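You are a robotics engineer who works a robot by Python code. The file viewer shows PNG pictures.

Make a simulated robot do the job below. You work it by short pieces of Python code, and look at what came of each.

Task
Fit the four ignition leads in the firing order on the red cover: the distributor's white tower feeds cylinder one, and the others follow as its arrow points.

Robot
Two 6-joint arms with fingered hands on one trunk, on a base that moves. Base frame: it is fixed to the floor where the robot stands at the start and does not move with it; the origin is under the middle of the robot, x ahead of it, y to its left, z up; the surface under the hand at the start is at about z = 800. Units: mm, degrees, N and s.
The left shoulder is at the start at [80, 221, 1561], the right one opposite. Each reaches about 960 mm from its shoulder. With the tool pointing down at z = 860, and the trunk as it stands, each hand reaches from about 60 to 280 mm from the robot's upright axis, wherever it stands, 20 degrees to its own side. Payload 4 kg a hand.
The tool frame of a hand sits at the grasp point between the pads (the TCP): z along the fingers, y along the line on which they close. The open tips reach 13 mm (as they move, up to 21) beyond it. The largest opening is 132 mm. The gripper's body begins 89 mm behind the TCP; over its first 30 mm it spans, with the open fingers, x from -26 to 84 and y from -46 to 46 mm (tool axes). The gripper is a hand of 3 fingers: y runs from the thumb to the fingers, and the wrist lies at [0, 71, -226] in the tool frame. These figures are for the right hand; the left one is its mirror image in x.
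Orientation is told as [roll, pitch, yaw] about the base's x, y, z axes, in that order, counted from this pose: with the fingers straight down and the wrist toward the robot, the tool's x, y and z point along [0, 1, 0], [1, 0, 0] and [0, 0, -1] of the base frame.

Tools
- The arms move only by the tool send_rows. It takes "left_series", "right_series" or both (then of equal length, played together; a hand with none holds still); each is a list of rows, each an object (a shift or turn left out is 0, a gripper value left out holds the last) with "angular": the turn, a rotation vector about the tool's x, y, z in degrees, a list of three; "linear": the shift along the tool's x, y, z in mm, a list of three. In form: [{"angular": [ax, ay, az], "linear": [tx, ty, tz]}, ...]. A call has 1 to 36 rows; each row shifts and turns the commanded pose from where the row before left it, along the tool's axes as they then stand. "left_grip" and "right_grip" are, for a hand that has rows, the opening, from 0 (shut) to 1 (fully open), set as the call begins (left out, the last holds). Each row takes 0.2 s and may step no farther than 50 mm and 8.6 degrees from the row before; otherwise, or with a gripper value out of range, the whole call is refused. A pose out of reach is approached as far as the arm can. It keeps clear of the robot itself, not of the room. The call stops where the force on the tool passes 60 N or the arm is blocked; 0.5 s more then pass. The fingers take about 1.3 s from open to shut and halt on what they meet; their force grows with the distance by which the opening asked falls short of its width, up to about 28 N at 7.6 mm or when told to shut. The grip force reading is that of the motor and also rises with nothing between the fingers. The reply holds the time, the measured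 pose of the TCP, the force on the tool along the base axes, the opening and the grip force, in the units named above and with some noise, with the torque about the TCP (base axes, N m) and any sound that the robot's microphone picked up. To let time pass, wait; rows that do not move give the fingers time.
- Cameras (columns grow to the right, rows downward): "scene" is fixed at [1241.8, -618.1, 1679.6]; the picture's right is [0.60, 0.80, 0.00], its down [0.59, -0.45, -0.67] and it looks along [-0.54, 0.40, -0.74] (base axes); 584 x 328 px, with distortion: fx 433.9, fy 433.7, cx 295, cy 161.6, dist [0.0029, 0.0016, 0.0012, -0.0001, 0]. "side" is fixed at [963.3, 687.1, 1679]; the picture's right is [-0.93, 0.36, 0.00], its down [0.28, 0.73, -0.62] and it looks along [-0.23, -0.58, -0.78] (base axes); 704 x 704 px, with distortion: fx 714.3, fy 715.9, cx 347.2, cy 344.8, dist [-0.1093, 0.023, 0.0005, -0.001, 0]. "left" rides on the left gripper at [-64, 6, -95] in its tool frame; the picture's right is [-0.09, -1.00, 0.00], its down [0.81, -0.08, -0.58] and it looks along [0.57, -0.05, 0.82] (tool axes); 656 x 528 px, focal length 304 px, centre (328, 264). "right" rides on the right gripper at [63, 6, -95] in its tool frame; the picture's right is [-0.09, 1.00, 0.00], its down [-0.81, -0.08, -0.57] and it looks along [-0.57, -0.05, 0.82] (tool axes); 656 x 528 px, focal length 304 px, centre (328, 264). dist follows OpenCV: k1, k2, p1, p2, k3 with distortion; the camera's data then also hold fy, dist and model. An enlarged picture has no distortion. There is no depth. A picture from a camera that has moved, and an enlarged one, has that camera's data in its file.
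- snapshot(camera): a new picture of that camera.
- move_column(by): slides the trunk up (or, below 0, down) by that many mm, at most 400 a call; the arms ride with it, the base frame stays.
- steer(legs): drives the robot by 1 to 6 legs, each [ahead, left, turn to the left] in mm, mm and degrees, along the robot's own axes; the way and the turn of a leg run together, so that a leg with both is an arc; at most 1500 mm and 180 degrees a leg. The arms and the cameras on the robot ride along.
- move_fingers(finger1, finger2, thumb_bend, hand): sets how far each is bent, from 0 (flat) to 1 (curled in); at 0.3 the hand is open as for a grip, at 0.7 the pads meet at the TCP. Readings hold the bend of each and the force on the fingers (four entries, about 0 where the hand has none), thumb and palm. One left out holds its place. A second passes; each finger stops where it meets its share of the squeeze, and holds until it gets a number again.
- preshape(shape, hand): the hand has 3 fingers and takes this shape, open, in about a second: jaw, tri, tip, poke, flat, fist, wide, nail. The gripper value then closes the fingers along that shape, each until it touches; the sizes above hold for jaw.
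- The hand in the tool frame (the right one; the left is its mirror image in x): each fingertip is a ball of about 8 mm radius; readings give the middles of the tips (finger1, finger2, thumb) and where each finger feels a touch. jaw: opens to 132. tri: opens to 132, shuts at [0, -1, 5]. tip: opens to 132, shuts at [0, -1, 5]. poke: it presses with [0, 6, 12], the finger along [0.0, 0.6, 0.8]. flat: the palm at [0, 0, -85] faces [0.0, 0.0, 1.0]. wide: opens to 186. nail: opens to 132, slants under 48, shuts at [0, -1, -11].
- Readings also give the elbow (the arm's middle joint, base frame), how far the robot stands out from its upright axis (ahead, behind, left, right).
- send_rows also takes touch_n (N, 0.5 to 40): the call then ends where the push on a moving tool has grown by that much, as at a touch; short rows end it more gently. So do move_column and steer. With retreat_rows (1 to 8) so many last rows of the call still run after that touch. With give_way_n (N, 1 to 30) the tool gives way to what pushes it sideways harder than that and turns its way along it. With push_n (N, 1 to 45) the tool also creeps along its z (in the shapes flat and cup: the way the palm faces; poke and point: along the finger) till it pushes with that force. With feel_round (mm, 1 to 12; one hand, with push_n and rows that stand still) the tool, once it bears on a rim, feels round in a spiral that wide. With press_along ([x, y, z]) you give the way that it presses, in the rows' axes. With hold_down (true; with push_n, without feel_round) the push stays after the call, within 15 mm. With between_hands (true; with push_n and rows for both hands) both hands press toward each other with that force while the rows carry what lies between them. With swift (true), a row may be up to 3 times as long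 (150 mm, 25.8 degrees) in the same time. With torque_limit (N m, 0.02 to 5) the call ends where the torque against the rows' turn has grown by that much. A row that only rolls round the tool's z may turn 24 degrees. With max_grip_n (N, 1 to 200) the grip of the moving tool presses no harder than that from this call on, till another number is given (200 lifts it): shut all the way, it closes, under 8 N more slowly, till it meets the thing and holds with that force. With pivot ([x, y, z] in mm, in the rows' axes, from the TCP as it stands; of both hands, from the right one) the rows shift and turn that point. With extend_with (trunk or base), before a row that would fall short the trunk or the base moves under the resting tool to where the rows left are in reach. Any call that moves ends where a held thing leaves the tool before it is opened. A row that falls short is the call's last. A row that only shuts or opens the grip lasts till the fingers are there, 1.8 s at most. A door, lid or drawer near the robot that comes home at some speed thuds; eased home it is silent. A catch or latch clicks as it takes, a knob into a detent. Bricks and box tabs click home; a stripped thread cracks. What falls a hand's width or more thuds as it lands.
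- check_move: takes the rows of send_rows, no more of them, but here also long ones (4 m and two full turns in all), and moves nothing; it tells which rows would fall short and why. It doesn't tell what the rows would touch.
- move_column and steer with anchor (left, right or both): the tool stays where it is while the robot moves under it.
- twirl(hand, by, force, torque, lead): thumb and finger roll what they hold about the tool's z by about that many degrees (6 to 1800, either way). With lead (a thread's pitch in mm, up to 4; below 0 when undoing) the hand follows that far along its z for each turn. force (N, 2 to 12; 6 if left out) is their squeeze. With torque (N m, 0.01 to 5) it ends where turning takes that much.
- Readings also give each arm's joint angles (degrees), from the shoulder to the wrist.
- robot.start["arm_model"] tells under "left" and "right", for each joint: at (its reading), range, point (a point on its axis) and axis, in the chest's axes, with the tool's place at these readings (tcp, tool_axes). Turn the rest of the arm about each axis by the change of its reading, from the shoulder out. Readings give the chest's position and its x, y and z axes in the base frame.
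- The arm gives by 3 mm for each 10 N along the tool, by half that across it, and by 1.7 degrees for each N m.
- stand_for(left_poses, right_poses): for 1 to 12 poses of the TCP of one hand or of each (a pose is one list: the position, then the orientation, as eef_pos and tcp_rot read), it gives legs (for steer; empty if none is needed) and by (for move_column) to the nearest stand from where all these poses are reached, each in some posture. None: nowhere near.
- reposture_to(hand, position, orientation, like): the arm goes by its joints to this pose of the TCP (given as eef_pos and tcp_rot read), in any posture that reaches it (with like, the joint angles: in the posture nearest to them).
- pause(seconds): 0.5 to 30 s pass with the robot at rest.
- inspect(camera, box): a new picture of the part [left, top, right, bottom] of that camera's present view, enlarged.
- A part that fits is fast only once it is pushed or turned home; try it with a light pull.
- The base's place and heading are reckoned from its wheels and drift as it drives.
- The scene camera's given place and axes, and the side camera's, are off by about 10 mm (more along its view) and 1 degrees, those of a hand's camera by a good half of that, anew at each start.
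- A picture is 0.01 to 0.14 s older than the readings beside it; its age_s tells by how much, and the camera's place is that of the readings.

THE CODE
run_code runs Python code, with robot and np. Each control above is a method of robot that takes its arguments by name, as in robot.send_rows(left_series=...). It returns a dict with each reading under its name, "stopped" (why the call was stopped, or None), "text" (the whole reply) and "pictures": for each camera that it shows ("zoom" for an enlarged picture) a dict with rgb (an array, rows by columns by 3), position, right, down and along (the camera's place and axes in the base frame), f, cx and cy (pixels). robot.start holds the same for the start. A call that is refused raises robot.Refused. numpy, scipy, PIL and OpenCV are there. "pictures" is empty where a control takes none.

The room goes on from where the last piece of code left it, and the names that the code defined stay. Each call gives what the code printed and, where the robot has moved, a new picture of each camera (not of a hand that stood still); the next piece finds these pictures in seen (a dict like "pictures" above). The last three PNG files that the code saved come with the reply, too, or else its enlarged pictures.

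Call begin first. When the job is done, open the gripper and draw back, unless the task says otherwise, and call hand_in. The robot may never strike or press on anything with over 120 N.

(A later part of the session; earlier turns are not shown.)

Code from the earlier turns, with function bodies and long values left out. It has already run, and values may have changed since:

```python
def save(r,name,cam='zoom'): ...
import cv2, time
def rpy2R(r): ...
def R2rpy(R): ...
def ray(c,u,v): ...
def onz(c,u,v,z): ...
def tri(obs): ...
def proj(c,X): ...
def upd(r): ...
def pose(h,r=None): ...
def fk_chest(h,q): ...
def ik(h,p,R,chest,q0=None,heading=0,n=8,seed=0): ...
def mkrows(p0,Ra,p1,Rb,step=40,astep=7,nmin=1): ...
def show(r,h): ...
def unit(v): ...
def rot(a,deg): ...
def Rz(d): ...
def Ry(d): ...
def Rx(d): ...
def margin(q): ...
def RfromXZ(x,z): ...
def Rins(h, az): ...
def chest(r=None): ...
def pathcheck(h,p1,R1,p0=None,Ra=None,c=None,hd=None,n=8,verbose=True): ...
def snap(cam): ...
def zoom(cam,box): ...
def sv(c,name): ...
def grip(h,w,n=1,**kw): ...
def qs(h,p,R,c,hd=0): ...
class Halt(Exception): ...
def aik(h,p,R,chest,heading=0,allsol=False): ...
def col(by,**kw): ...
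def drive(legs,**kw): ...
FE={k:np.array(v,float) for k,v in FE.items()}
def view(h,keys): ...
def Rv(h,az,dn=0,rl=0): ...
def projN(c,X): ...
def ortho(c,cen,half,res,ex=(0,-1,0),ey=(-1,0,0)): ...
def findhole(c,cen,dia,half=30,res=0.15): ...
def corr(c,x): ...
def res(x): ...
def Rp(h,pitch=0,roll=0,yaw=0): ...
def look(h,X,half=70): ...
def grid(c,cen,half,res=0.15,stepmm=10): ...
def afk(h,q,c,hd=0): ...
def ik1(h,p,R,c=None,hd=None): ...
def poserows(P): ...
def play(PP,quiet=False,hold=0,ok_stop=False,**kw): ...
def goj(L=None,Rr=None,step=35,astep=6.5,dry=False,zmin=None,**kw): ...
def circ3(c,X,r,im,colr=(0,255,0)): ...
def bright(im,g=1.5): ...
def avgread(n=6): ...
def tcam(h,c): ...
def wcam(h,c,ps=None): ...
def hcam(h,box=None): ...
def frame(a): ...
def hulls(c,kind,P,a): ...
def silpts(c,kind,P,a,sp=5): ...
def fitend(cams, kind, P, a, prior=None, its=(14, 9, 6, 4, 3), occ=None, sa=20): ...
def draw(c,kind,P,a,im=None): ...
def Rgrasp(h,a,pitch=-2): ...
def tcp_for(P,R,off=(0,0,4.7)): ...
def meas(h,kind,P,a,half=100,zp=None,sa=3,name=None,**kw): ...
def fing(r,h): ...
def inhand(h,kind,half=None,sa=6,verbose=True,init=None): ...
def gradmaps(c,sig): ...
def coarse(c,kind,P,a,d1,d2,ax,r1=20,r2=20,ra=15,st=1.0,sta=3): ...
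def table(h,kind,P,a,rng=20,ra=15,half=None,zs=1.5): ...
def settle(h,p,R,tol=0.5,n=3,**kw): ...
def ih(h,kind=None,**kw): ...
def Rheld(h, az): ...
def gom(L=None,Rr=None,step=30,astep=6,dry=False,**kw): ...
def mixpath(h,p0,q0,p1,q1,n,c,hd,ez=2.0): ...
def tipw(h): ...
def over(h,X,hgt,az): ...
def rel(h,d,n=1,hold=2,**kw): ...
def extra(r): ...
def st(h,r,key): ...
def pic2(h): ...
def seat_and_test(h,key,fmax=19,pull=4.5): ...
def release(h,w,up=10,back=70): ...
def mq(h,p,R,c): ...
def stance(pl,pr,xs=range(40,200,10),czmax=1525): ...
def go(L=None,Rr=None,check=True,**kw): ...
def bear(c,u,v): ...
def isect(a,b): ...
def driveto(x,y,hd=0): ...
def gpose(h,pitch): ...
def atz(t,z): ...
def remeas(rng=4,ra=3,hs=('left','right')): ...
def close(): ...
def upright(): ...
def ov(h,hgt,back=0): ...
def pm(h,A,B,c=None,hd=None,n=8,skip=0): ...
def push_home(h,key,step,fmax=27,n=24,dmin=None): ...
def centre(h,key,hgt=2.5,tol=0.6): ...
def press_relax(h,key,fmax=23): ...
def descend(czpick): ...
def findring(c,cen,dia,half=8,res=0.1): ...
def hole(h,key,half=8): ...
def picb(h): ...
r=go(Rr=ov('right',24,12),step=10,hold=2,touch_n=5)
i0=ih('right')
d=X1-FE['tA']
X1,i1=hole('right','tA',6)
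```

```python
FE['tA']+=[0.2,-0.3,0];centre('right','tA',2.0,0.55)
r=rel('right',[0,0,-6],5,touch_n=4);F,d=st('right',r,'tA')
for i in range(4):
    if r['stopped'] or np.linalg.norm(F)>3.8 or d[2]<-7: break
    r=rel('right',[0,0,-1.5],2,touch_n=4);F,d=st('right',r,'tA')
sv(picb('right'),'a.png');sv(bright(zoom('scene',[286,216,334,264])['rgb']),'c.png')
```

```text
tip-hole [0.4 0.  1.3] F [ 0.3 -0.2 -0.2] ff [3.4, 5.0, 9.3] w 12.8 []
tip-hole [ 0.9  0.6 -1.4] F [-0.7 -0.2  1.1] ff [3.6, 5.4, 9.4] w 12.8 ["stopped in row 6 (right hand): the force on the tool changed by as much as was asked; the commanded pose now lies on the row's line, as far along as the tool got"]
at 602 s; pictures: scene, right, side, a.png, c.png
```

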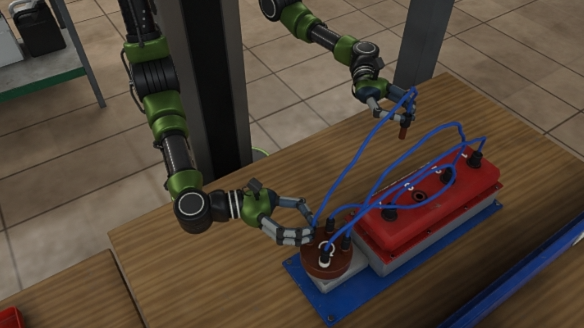

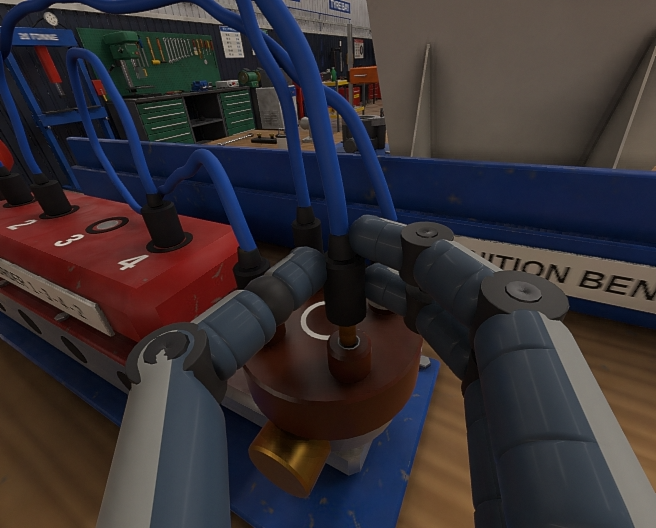

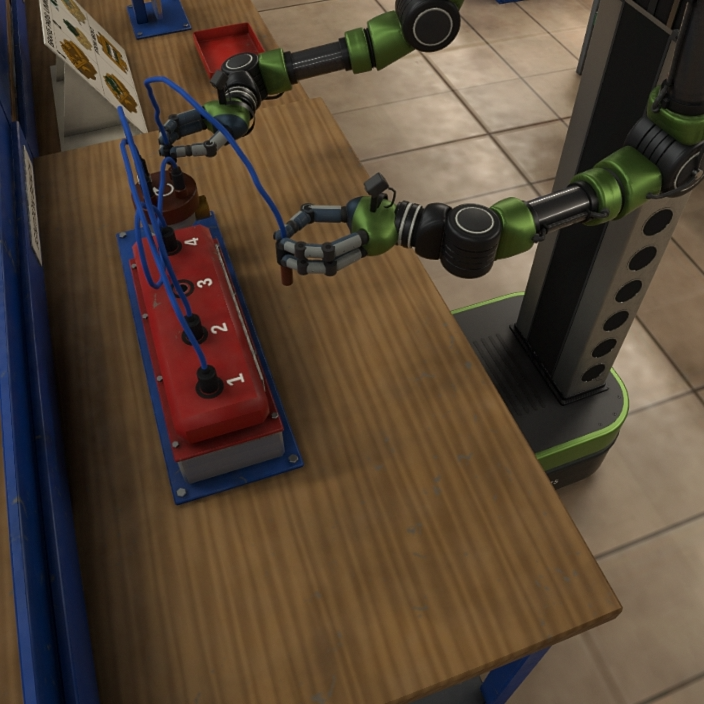

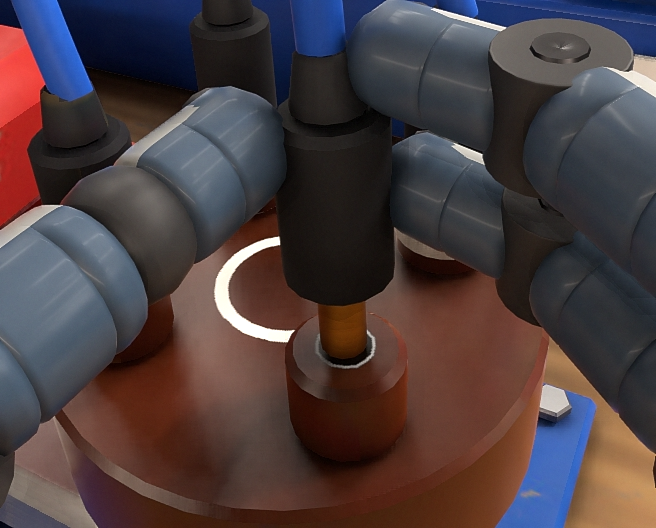

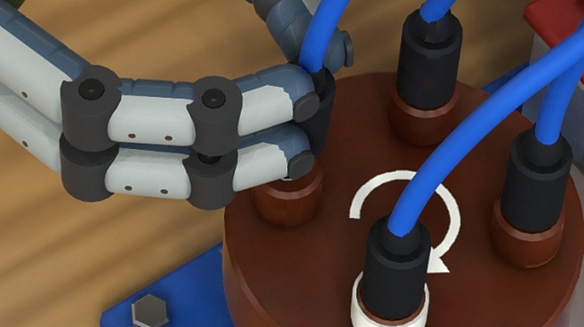

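```python
r=rel('right',[-0.9,-0.7,0],1);st('right',r,'tA')
for i in range(7):
    r=rel('right',[0,0,-1.5],2,hold=1);F,d=st('right',r,'tA')
    if r['stopped'] or np.linalg.norm(F)>6 or d[2]<-8: break
sv(picb('right'),'a.png')
```

```text
tip-hole [ 0.5  0.3 -1.5] F [0.1 0.  0.4] ff [3.7, 5.1, 9.4] w 12.8 []
tip-hole [ 0.   0.2 -2.9] F [-0.3 -0.2  0.1] ff [3.4, 4.9, 9.9] w 12.8 []
tip-hole [-0.3  0.1 -3.3] F [0.3 0.1 1.1] ff [3.5, 5.0, 10.0] w 12.8 []
tip-hole [ 0.5  0.4 -4.7] F [-0.2 -0.4  3.2] ff [3.6, 5.2, 9.8] w 12.8 []
tip-hole [ 0.8  0.8 -5.2] F [-0.2  0.2  3.9] ff [3.5, 5.3, 9.7] w 12.8 []
tip-hole [ 1.4  0.8 -6.2] F [-0.4 -0.2  4.8] ff [3.5, 5.2, 9.7] w 12.8 []
tip-hole [ 0.3 -0.7 -8.7] F [-0.6  0.1  4.2] ff [3.5, 4.9, 9.8] w 12.7 []
at 608 s; pictures: scene, right, side, a.png
```

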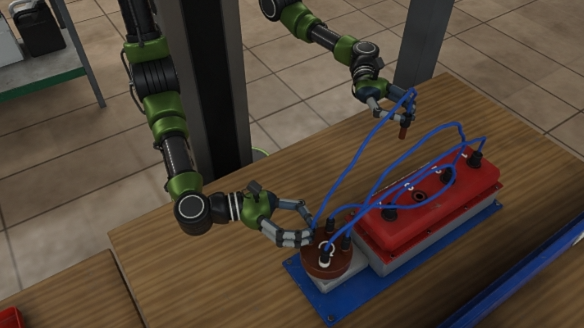

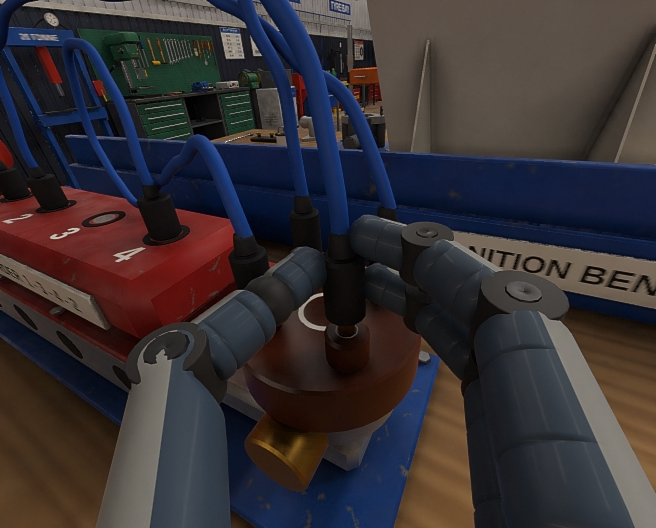

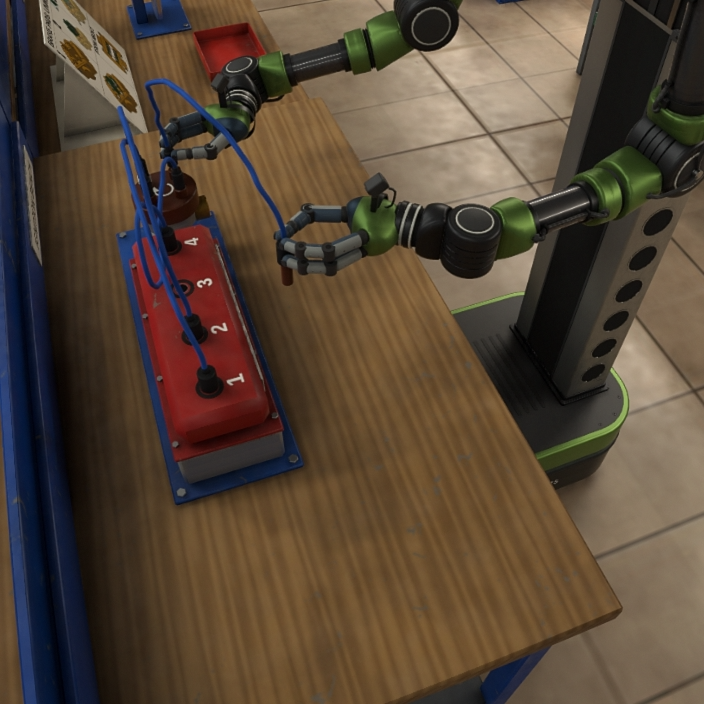

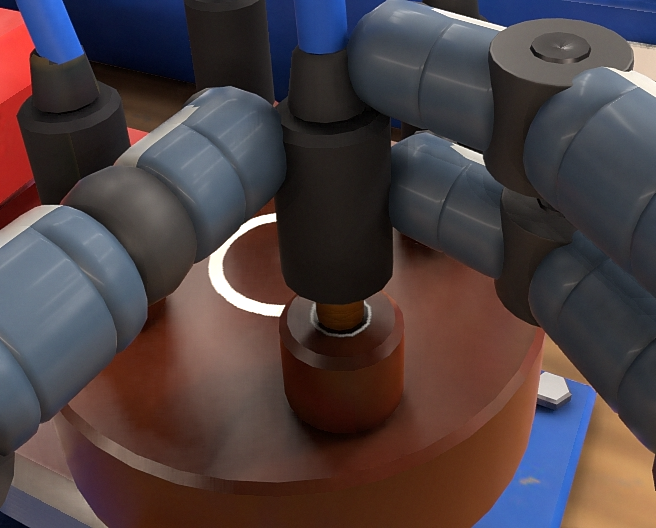

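```python
r=upd(robot.send_rows(right_series=[{}]*3,right_grip=0,max_grip_n=18));fing(r,'right')
ok=push_home('right','tA',1.8,dmin=-21);print(ok)
sv(picb('right'),'b.png')
if ok:
    press_relax('right','tA',21);sv(picb('right'),'b.png')
    release('right',36,up=8,back=80)
    ih('left');print(FE['c3'])
    go(L=ov('left',33,90),step=12,quiet=True,touch_n=5)
    r=go(L=ov('left',33,4),step=8,hold=2,touch_n=5);fing(r,'left');i0=ih('left')
    X1,i1=hole('left','c3',12);sv(np.hstack([i0,i1]),'a.png');print(tipw('left'))
```

```text
right w 11.9 gf 17.7 [6.3, 8.5, 0.1, 0.1, 16.8, 0.0] [[11.6, 12.6, 4.5], [-11.0, 16.6, 6.1], [-0.3, -12.6, 3.6]] F [-0.5, 0.4, 3.7]
tip-hole [ 1.2  0.4 -8.5] F [-0.7  0.4  6. ] ff [6.4, 8.7, 16.8] w 11.8 []
tip-hole [  0.1   0.1 -10.4] F [-0.8 -0.5  7.5] ff [6.6, 8.5, 17.1] w 11.8 []
tip-hole [  0.6  -0.1 -10.6] F [-2.8 -0.2  9.3] ff [6.5, 8.6, 17.9] w 11.8 []
tip-hole [  1.3  -1.3 -10.6] F [-2.3 -0.3 13.2] ff [6.7, 8.6, 17.9] w 11.8 []
tip-hole [  0.2  -0.4 -12.5] F [-3.8 -0.3 15.9] ff [6.8, 8.7, 18.1] w 11.8 []
tip-hole [  0.4  -0.6 -12.9] F [-3.  -0.2 18.6] ff [6.8, 8.3, 18.4] w 11.6 []
tip-hole [  2.7  -0.9 -12.4] F [-4.1  1.1 21.7] ff [7.0, 8.3, 18.7] w 11.6 []
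tip-hole [  2.5  -0.8 -12.8] F [-3.4 -1.3 22.3] ff [7.2, 8.7, 18.3] w 11.6 []
tip-hole [  0.3  -0.2 -14.1] F [-5.1  0.  26.1] ff [7.3, 8.1, 19.0] w 11.6 []
tip-hole [  1.7  -0.4 -18. ] F [-5.8  0.8 19.9] ff [7.6, 8.0, 19.5] w 11.6 ['heard: snap']
True
tip-hole [  1.8  -0.5 -18.2] F [-5.1  0.3 23.7] ff [7.8, 7.9, 19.4] w 11.6 []
tip-hole [  1.8  -0.5 -18.1] F [-4.6  0.3 21.6] ff [7.6, 8.0, 19.3] w 11.5 []
tip-hole [  1.7  -0.6 -17.9] F [-5.8 -0.6 17.5] ff [7.7, 8.3, 19.1] w 11.5 []
tip-hole [  1.5  -0.6 -17.7] F [-5.1  0.  13.7] ff [7.6, 8.2, 18.9] w 11.5 []
tip-hole [  1.4  -0.6 -17.5] F [-5.5 -1.   9.2] ff [7.7, 8.4, 18.9] w 11.6 []
tip-hole [  0.2  -1.6 -16.5] F [-5.3 -1.   6.8] ff [7.7, 8.6, 18.9] w 11.6 []
released F [0.0, -0.6, 0.2] 37.4 []
t 627.0 stopped None | right pos [804.2, -334.8, 976.4] rot [92.2, -1.5, -62.1] F [0.2, -0.8, 0.0] T [0.03, 0.01, 0.0] w 37.4 gf 0.1 q [21.0, 4.1, 0.0, 76.5, 90.9, -89.0, -11.9]
left boot in tool P [11.9 -0.9  5.5] a [1.0, 0.019, -0.024] tip [67.9  0.2  4.2] (138, 0.06)
[930.3 -30.7 935.3]
t 636.0 stopped None | left pos [920.3, -30.0, 1037.7] rot [-91.5, 1.2, 90.0] F [0.4, -0.9, -0.3] T [0.0, 0.01, 0.01] w 15.9 gf 13.0 q [-5.3, 7.3, 0.0, 82.8, 93.5, -34.9, -3.0]
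left w 15.9 gf 13.0 [4.7, 5.6, 0.0, 0.0, 11.6, 0.0] [[-11.8, 10.1, 5.5], [11.2, 16.1, 5.2], [-0.5, -19.0, 3.3]] F [0.4, -0.9, -0.3]
left boot in tool P [11.7 -0.9  5.2] a [1.0, 0.013, -0.01] tip [67.7 -0.1  4.7] (134, 0.05)
c3 seen at [923.3 -29.6 935.3] ring 17.80 score 24.1 prev [930.3 -30.7 935.3]
(array([926.8, -31.5, 970.2]), array([ 0., -0., -1.]))
at 636 s; pictures: scene, right, left, side, b.png, a.png
```

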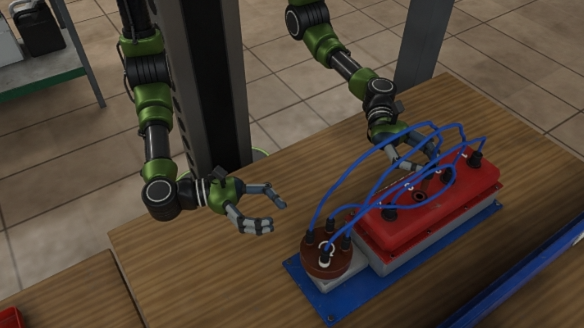

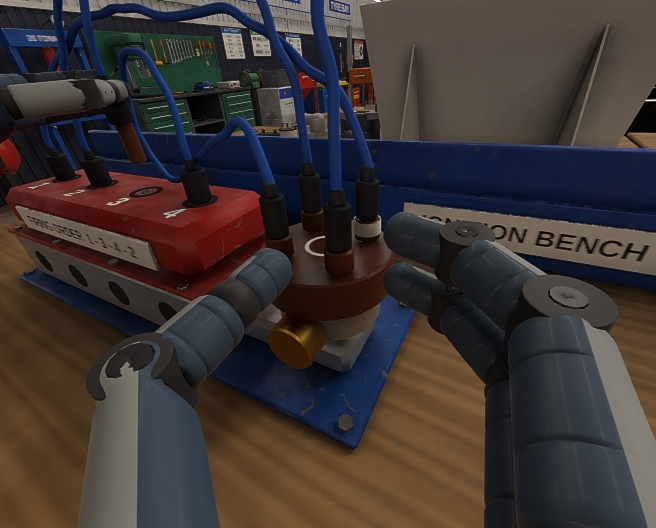

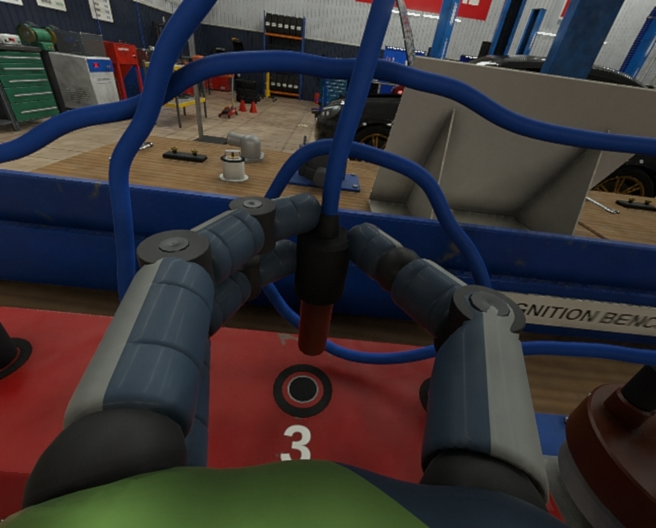

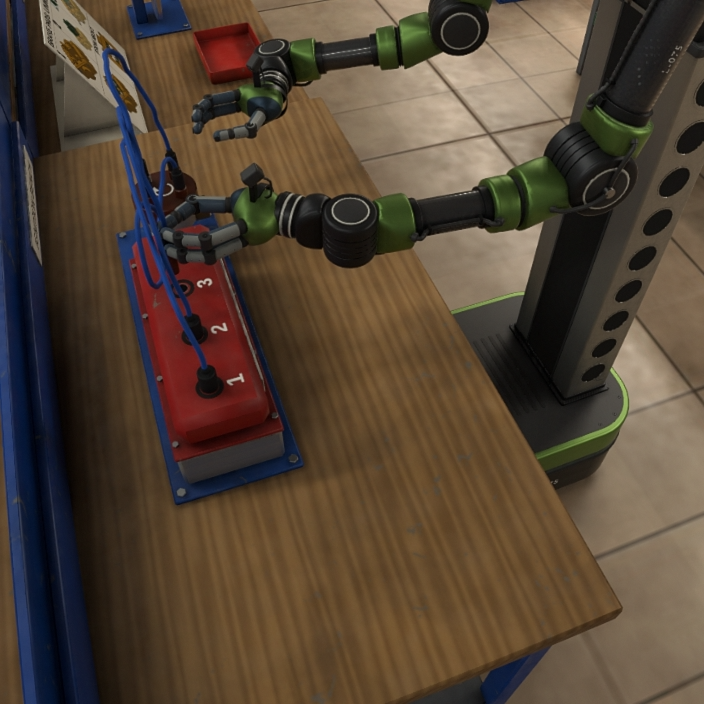

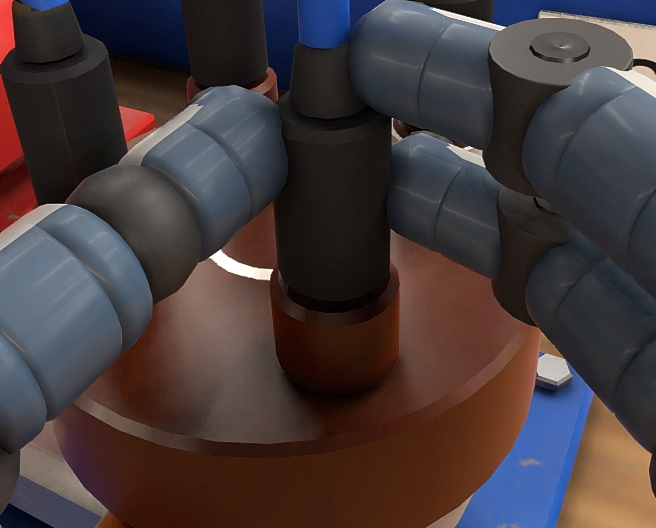

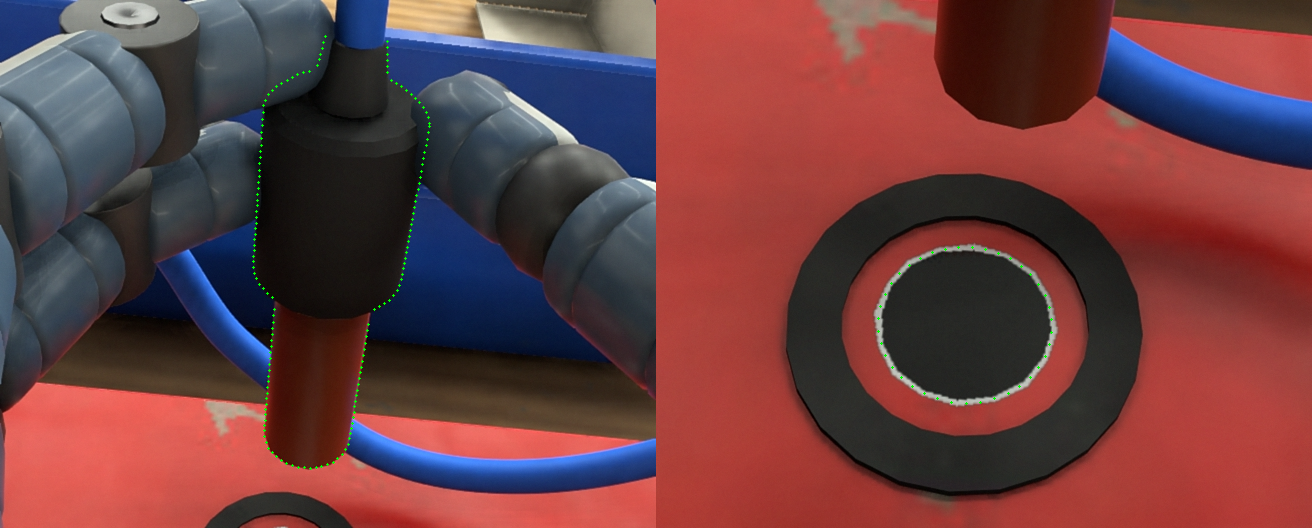

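```python
FE['c3']=X1.copy()
go(L=ov('left',30),step=5,hold=2,quiet=True)
ih('left')
X1,i1=hole('left','c3',6)
print(X1, FE['c3'], tipw('left'))
```

```text
left boot in tool P [11.6 -0.9  5.1] a [1.0, 0.013, -0.009] tip [67.6 -0.1  4.6] (135, 0.05)
c3 seen at [921.9 -29.5 935.3] ring 17.60 score 24.0 prev [923.3 -29.6 935.3]
[921.9 -29.5 935.3] [923.3 -29.6 935.3] (array([922.2, -29. , 963.4]), array([ 0.,  0., -1.]))
at 637 s; pictures: scene, left, side, 980_zoom.png, 983_zoom.png
```

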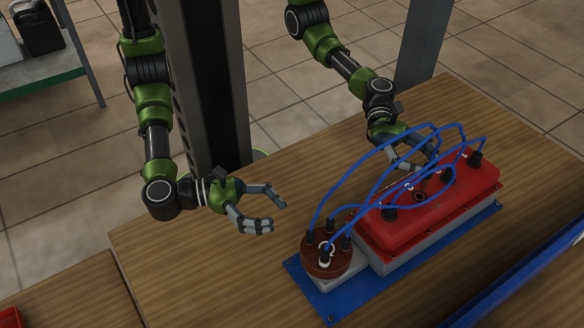

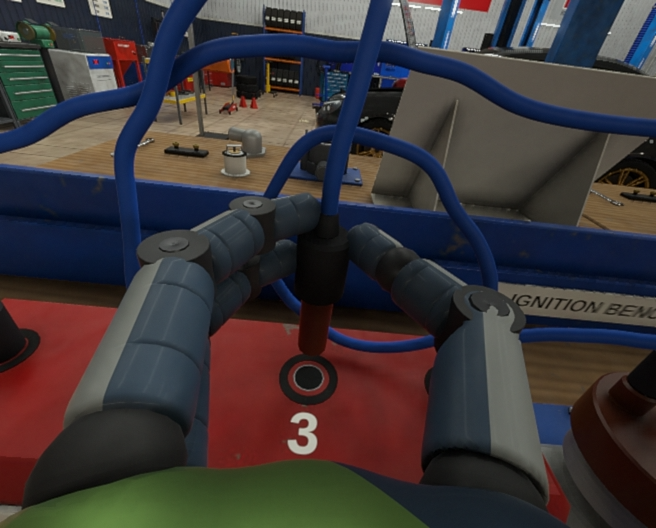

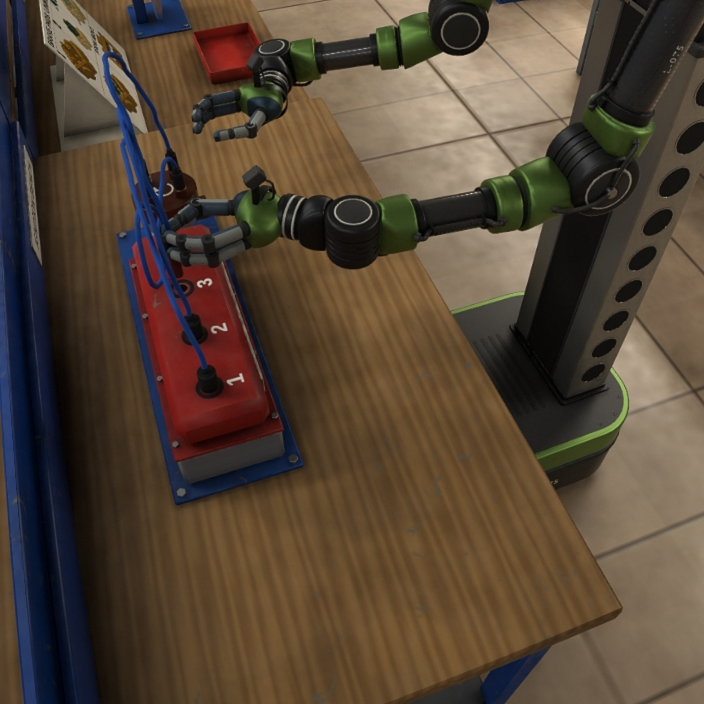

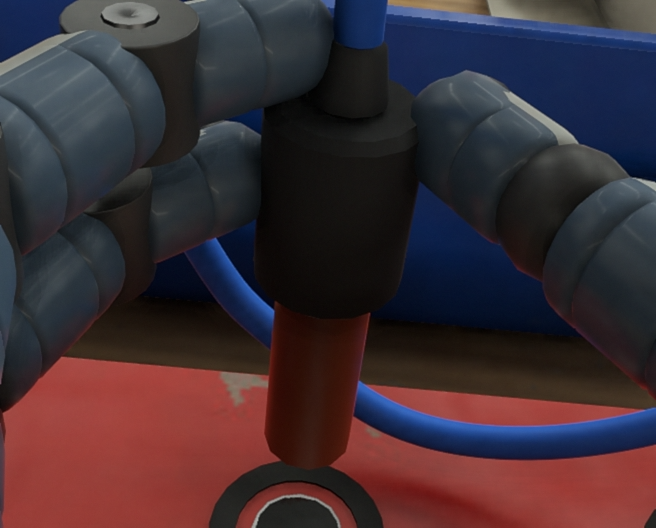

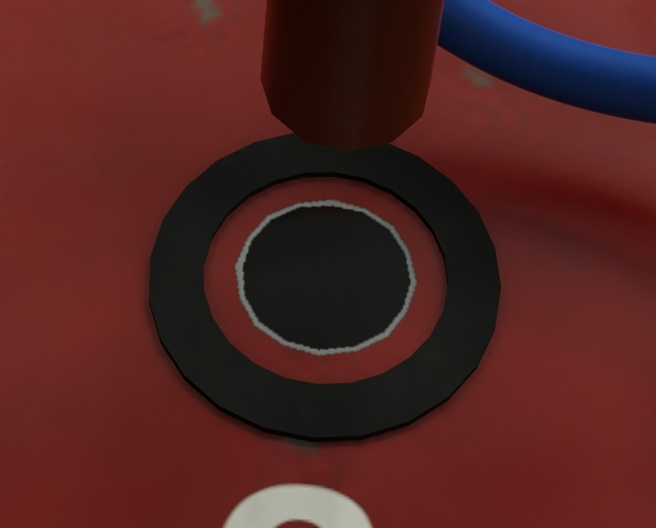

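```python
FE['c3']=X1.copy()
go(L=ov('left',6),step=6,hold=1,quiet=True,touch_n=3)
ih('left')
centre('left','c3',3)
r=rel('left',[0,0,-12],8,touch_n=5); st('left',r,'c3')
```

```text
left boot in tool P [11.6 -0.9  5. ] a [1.0, 0.013, -0.008] tip [67.5 -0.2  4.5] (130, 0.07)
tip-hole [ 0.6 -0.1  3.5] F [ 0.2 -0.1 -0.3] ff [4.8, 5.5, 11.5] w 15.9 []
tip-hole [-0.7 -0.3 -7.8] F [-0.1  0.9  0. ] ff [4.8, 6.1, 11.4] w 15.8 []
at 641 s; pictures: scene, left, side, 986_zoom.png
```

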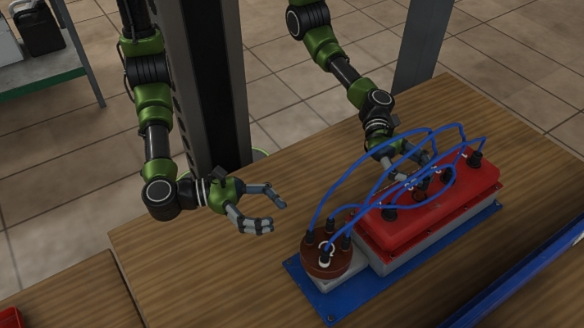

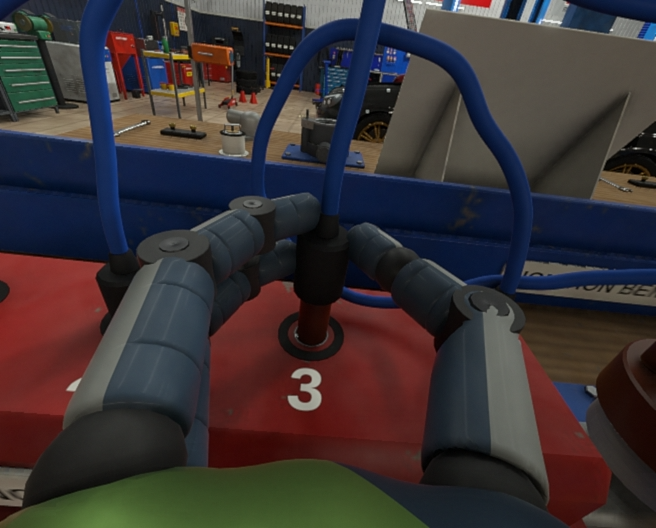

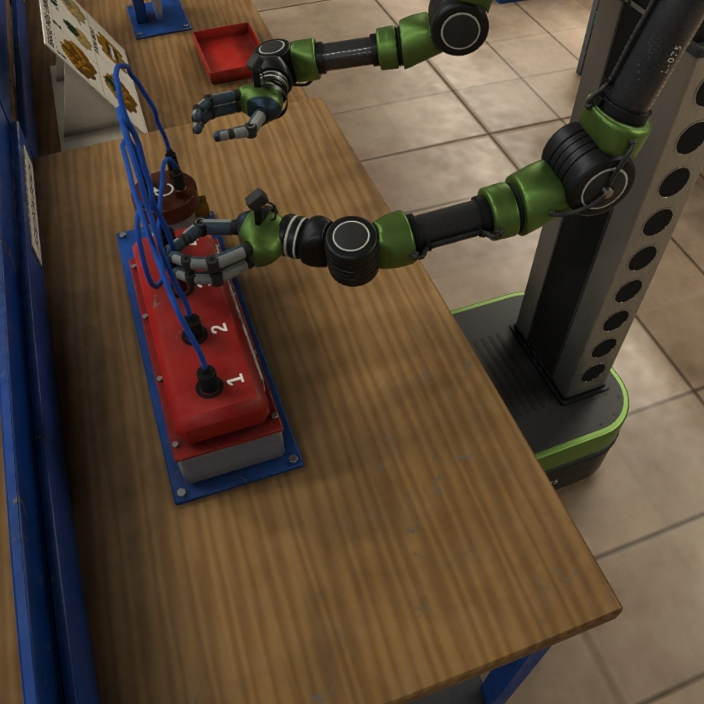

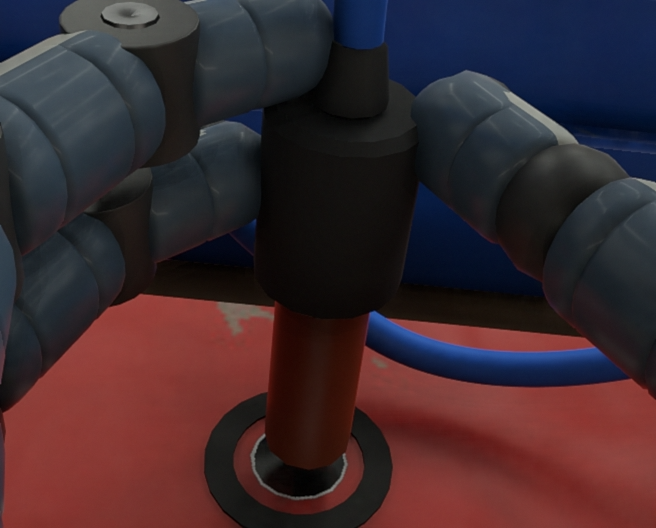

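```python
r=rel('left',[0.3,0.4,-4],3,touch_n=6); st('left',r,'c3')
r=rel('left',[0,0,-4],3,touch_n=6); st('left',r,'c3')
upd(robot.send_rows(left_series=[{}]*3,left_grip=0,max_grip_n=22))
ok=push_home('left','c3',2.5,dmin=-46)
print(ok)
```

```text
tip-hole [  0.9  -0.5 -13.2] F [ 0.   0.3 -0.2] ff [5.0, 5.6, 11.6] w 15.8 []
tip-hole [  0.7  -0.4 -14.6] F [0.5 0.3 4. ] ff [5.0, 6.0, 11.7] w 15.8 []
tip-hole [  0.4  -0.6 -15.6] F [-0.9  0.1  3.8] ff [8.7, 10.2, 20.6] w 16.3 []
tip-hole [  2.   -0.3 -18.7] F [-0.5  1.3  3.8] ff [8.8, 10.5, 20.5] w 16.3 []
tip-hole [  1.   -0.8 -22. ] F [-0.1  0.8  3.6] ff [8.8, 10.5, 20.6] w 16.3 []
tip-hole [  1.3  -0.5 -22.4] F [0.2 0.  6. ] ff [9.0, 9.9, 20.8] w 16.3 []
tip-hole [  3.4  -0.  -22.6] F [-1.   1.4  9. ] ff [9.1, 10.6, 20.7] w 16.4 []
tip-hole [  2.3   0.5 -24.5] F [-0.2  0.8 12.7] ff [9.1, 10.6, 20.7] w 16.3 []
tip-hole [  2.   -0.5 -25.8] F [-0.4  0.2 15.6] ff [8.9, 10.9, 20.6] w 16.3 []
tip-hole [  2.9  -1.3 -28.4] F [-0.2  1.7 12.2] ff [9.0, 11.3, 20.7] w 16.4 []
tip-hole [  2.7   0.6 -31.3] F [-0.7  0.7 13.2] ff [9.1, 11.2, 20.6] w 16.4 []
tip-hole [  2.2  -0.6 -32.7] F [-0.2  1.4 12.4] ff [9.1, 11.2, 20.5] w 16.4 []
tip-hole [  1.9   0.7 -36.4] F [-0.2 -0.3 11.4] ff [9.1, 10.8, 20.9] w 16.4 []
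tip-hole [  2.   -1.4 -37.5] F [ 0.8  1.3 11.7] ff [9.1, 11.1, 20.5] w 16.3 []
tip-hole [  1.5  -1.2 -40.9] F [-1.1  1.5 12.7] ff [9.2, 10.8, 20.8] w 16.4 ['heard: snap']
True
at 654 s; pictures: scene, left, side
```

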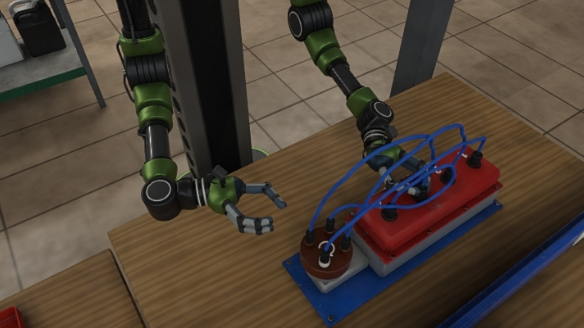

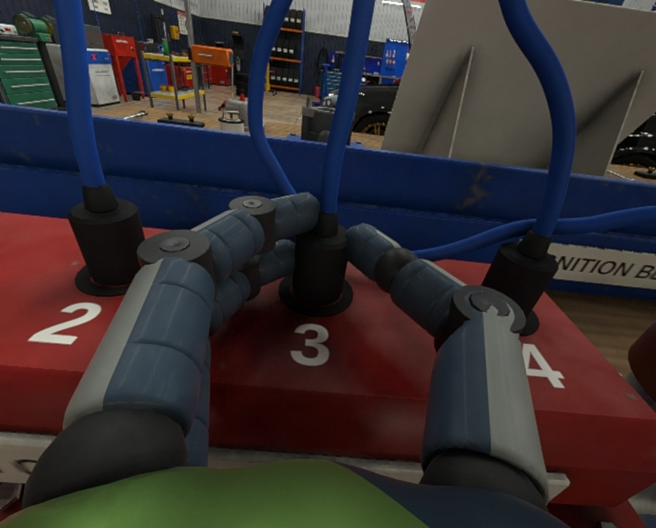

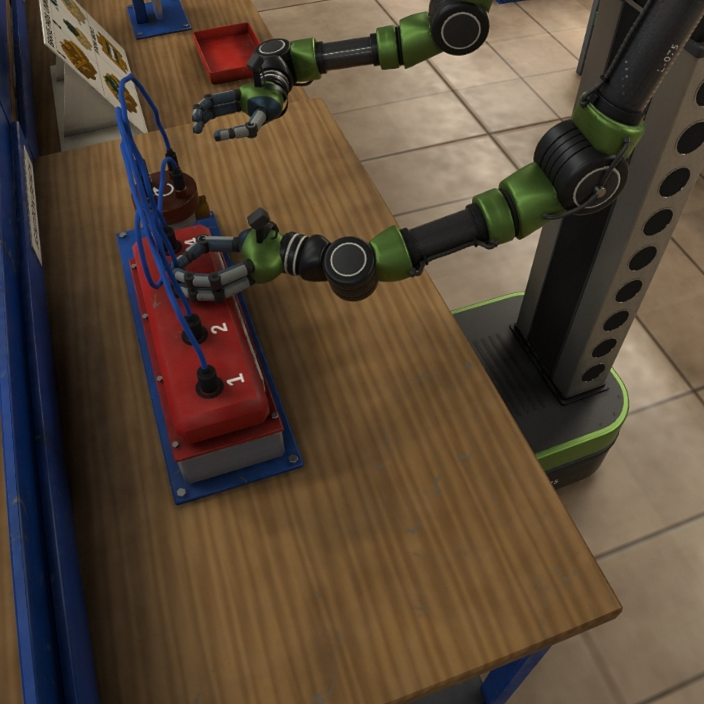

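```python
press_relax('left','c3',23)
release('left',44)
print(pose('left'))
```

```text
tip-hole [  1.7  -1.2 -41.1] F [-0.3  1.4 15.8] ff [9.5, 11.2, 20.5] w 16.3 []
tip-hole [  1.9  -1.3 -41.3] F [-1.1  1.6 18. ] ff [9.5, 11.3, 20.4] w 16.4 []
tip-hole [  2.2  -1.4 -41.4] F [-1.3  2.4 20.1] ff [9.8, 11.6, 20.5] w 16.4 []
tip-hole [  4.   -0.2 -40.8] F [-0.5  1.9 23.2] ff [9.9, 11.4, 20.4] w 16.4 []
tip-hole [  4.   -0.3 -40.7] F [-1.7  2.3 20.9] ff [10.0, 11.3, 20.4] w 16.4 []
tip-hole [  3.6  -0.3 -40.5] F [-1.3  1.6 17.2] ff [9.6, 11.6, 20.4] w 16.4 []
tip-hole [  3.5  -0.3 -40.4] F [-0.4  2.1 14. ] ff [9.6, 11.3, 20.3] w 16.4 []
tip-hole [  3.1  -0.8 -40.3] F [-0.1  1.1 10.7] ff [9.3, 10.9, 20.5] w 16.4 []
tip-hole [  2.7  -0.8 -40.2] F [0.6 0.6 6.7] ff [9.1, 10.7, 20.6] w 16.3 []
released F [0.4, -0.8, 0.3] 45.1 []
t 666.4 stopped None | left pos [848.9, -29.4, 976.8] rot [-90.6, 1.0, 90.0] F [0.0, 0.2, -0.1] T [0.04, 0.03, 0.01] w 45.1 gf 0.1 q [-6.1, -2.4, 0.0, 84.5, 103.5, -35.1, -15.3]
(array([848.9, -29.4, 976.8]), array([[ 0.,  0.,  1.],
       [-0.,  1.,  0.],
       [-1., -0.,  0.]]))
at 666 s; pictures: scene, left, side
```

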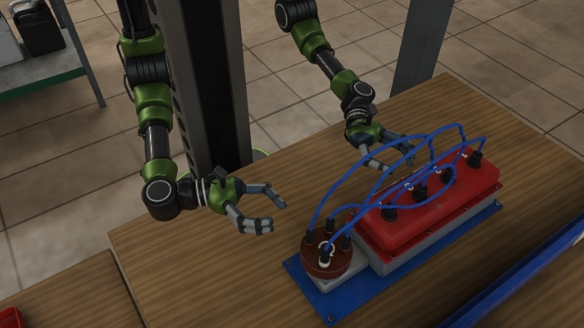

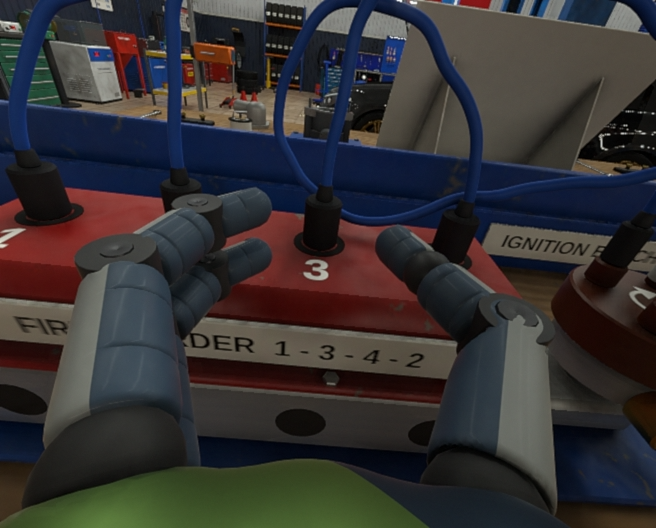

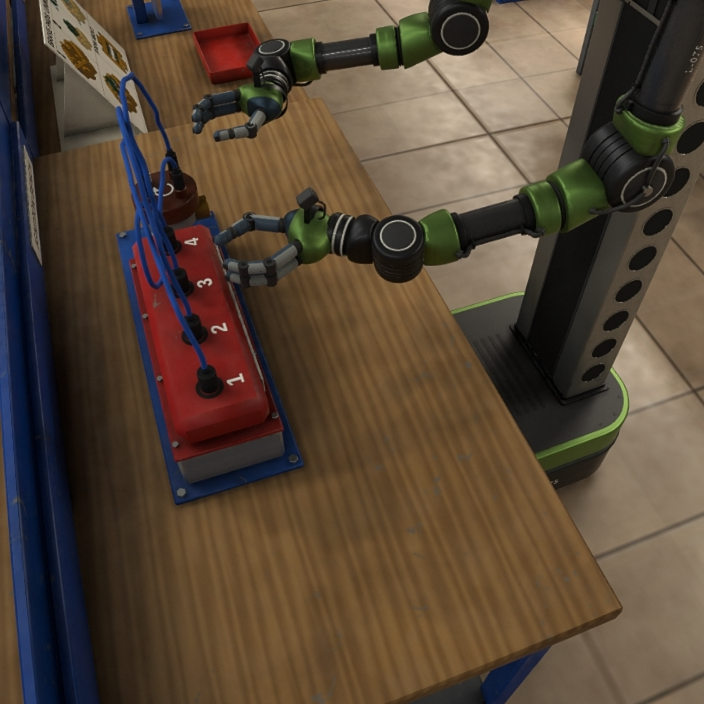

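```python
print(pose('left')); print(pose('right')); print(FE)
print(Rins('left',0)); print(Ry(-8)@Rins('left',0)); print(Rins('right',0))
```

```text
(array([848.9, -29.4, 976.8]), array([[ 0.,  0.,  1.],
       [-0.,  1.,  0.],
       [-1., -0.,  0.]]))
(array([ 805.6, -335.3,  976.5]), array([[-0. ,  0.5,  0.9],
       [ 0. , -0.9,  0.5],
       [ 1. ,  0. ,  0. ]]))
{'c1': array([933.3, 144.7, 937.5]), 'c2': array([930.6,  60.7, 937.1]), 'c3': array([921.9, -29.5, 935.3]), 'c4': array([ 928.1, -122. ,  935.1]), 'W': array([ 932.7, -303.2,  940.6]), 'tA': array([ 880.9, -296.7,  940.3]), 'tB': array([ 884. , -244.9,  940.5]), 'tC': array([ 932.9, -247.6,  940.6])}
[[ 0. -0.  1.]
 [ 0.  1.  0.]
 [-1.  0.  0.]]
[[ 0.1  0.   1. ]
 [ 0.   1.   0. ]
 [-1.   0.   0.1]]
[[ 0.  0.  1.]
 [ 0. -1.  0.]
 [ 1.  0.  0.]]
at 666 s; pictures: none, as the robot has not moved
```

```python
RL=Ry(-8)@Rins('left',0); RR=Ry(-8)@Rins('right',0)
go(L=(np.array([780,-20,985.]),Rins('left',0)),Rr=(np.array([770,-320,985.]),Rins('right',14)),quiet=True)
go(L=(np.array([780,100,985.]),RL),Rr=(np.array([770,-290,985.]),RR),quiet=True)
upd(robot.send_rows(left_series=[{}]*3,right_series=[{}]*3,left_grip=0.7,right_grip=0.7))
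go(L=(np.array([790,100,930.]),RL),Rr=(np.array([775,-285,930.]),RR),touch_n=6)
```

```text
t 673.7 stopped None | left pos [789.6, 98.8, 928.6] rot [-98.1, -0.1, 90.1] F [-0.8, -0.4, -0.6] T [0.0, 0.03, 0.0] w 92.6 gf 0.1 q [16.6, -4.8, 0.0, 73.3, 109.7, -62.3, -33.5]
t 673.7 stopped None | right pos [774.6, -283.8, 928.7] rot [98.1, 0.0, -90.0] F [0.1, 0.4, 0.2] T [-0.01, 0.01, -0.03] w 90.6 gf 0.0 q [-1.1, -9.2, 0.0, 77.7, 121.6, -47.3, -42.3]
at 674 s; pictures: scene, right, left, side
```

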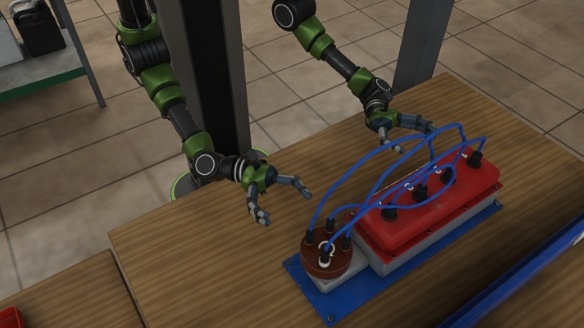

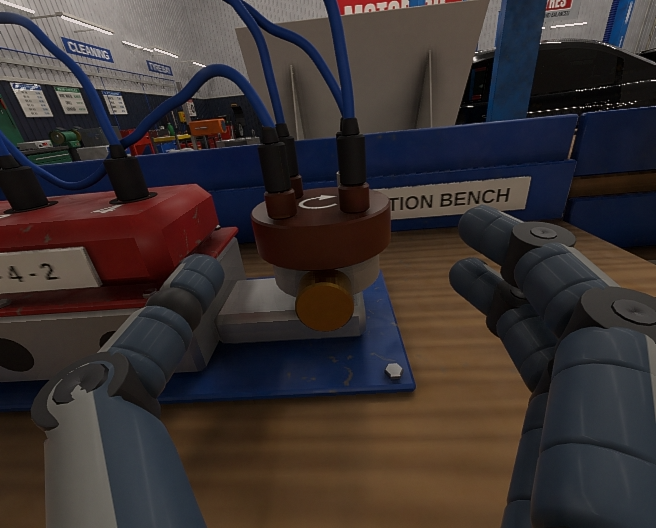

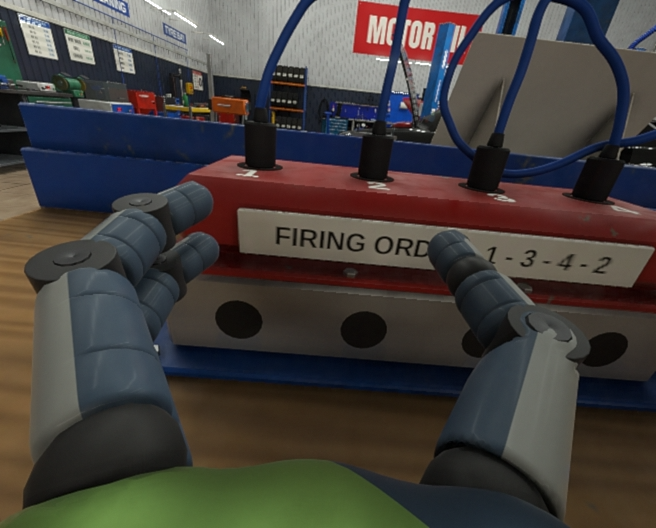

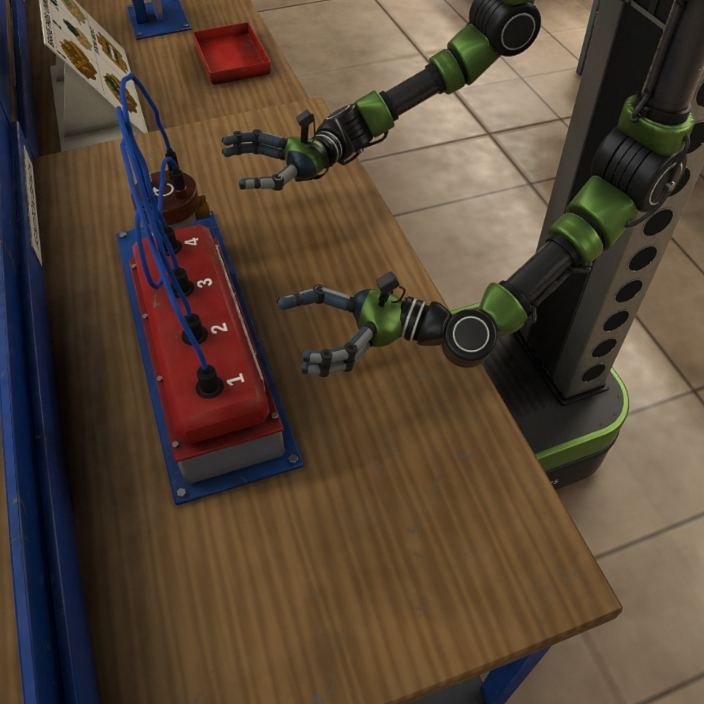

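```python
from PIL import Image
def zz(cam,box,name,g=1.5):
    im=robot.inspect(camera=cam,box=box)['pictures']['zoom']['rgb']
    im=(255*(im/255.)**(1/g)).astype(np.uint8)
    Image.fromarray(im).save(name)
zz('left',[225,70,415,222],'v12.png')
zz('left',[450,90,640,242],'v34.png')
zz('right',[235,105,405,242],'vd.png')
```

```text
at 674 s; pictures: v12.png, v34.png, vd.png
```

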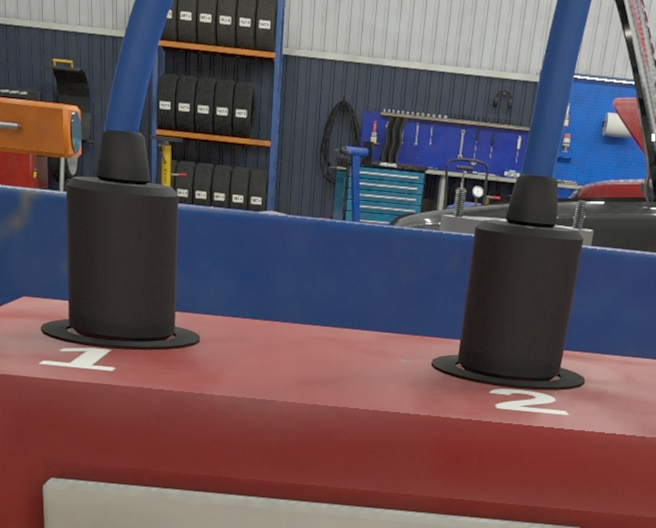

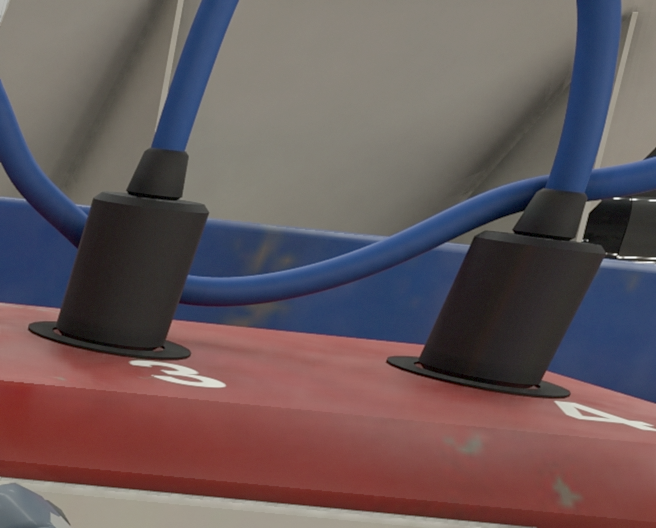

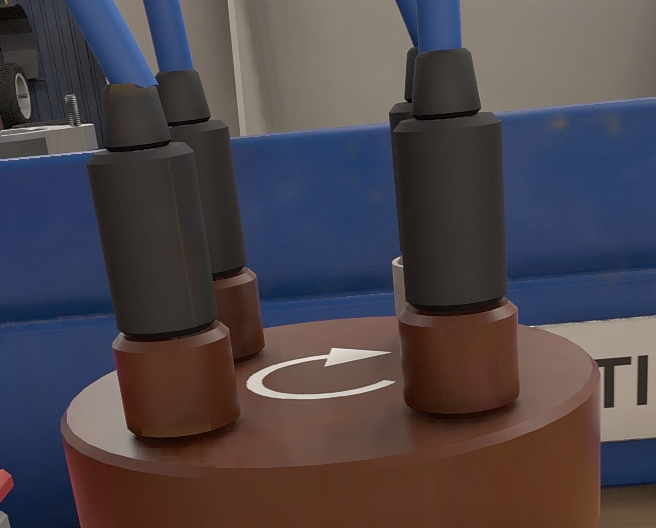

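```python
go(Rr=(np.array([785,-385,935.]),Ry(-8)@Rins('right',20)),touch_n=6)
look('right',np.array([908,-275,955.]),55)
```

```text
t 678.3 stopped None | right pos [784.5, -385.9, 936.4] rot [97.3, -2.7, -70.2] F [0.1, 0.2, -0.5] T [0.03, 0.03, -0.03] w 90.7 gf 0.0 q [27.0, 3.4, 0.0, 66.9, 94.7, -88.5, -26.8]
at 678 s; pictures: scene, right, side, 1030_zoom.png
```

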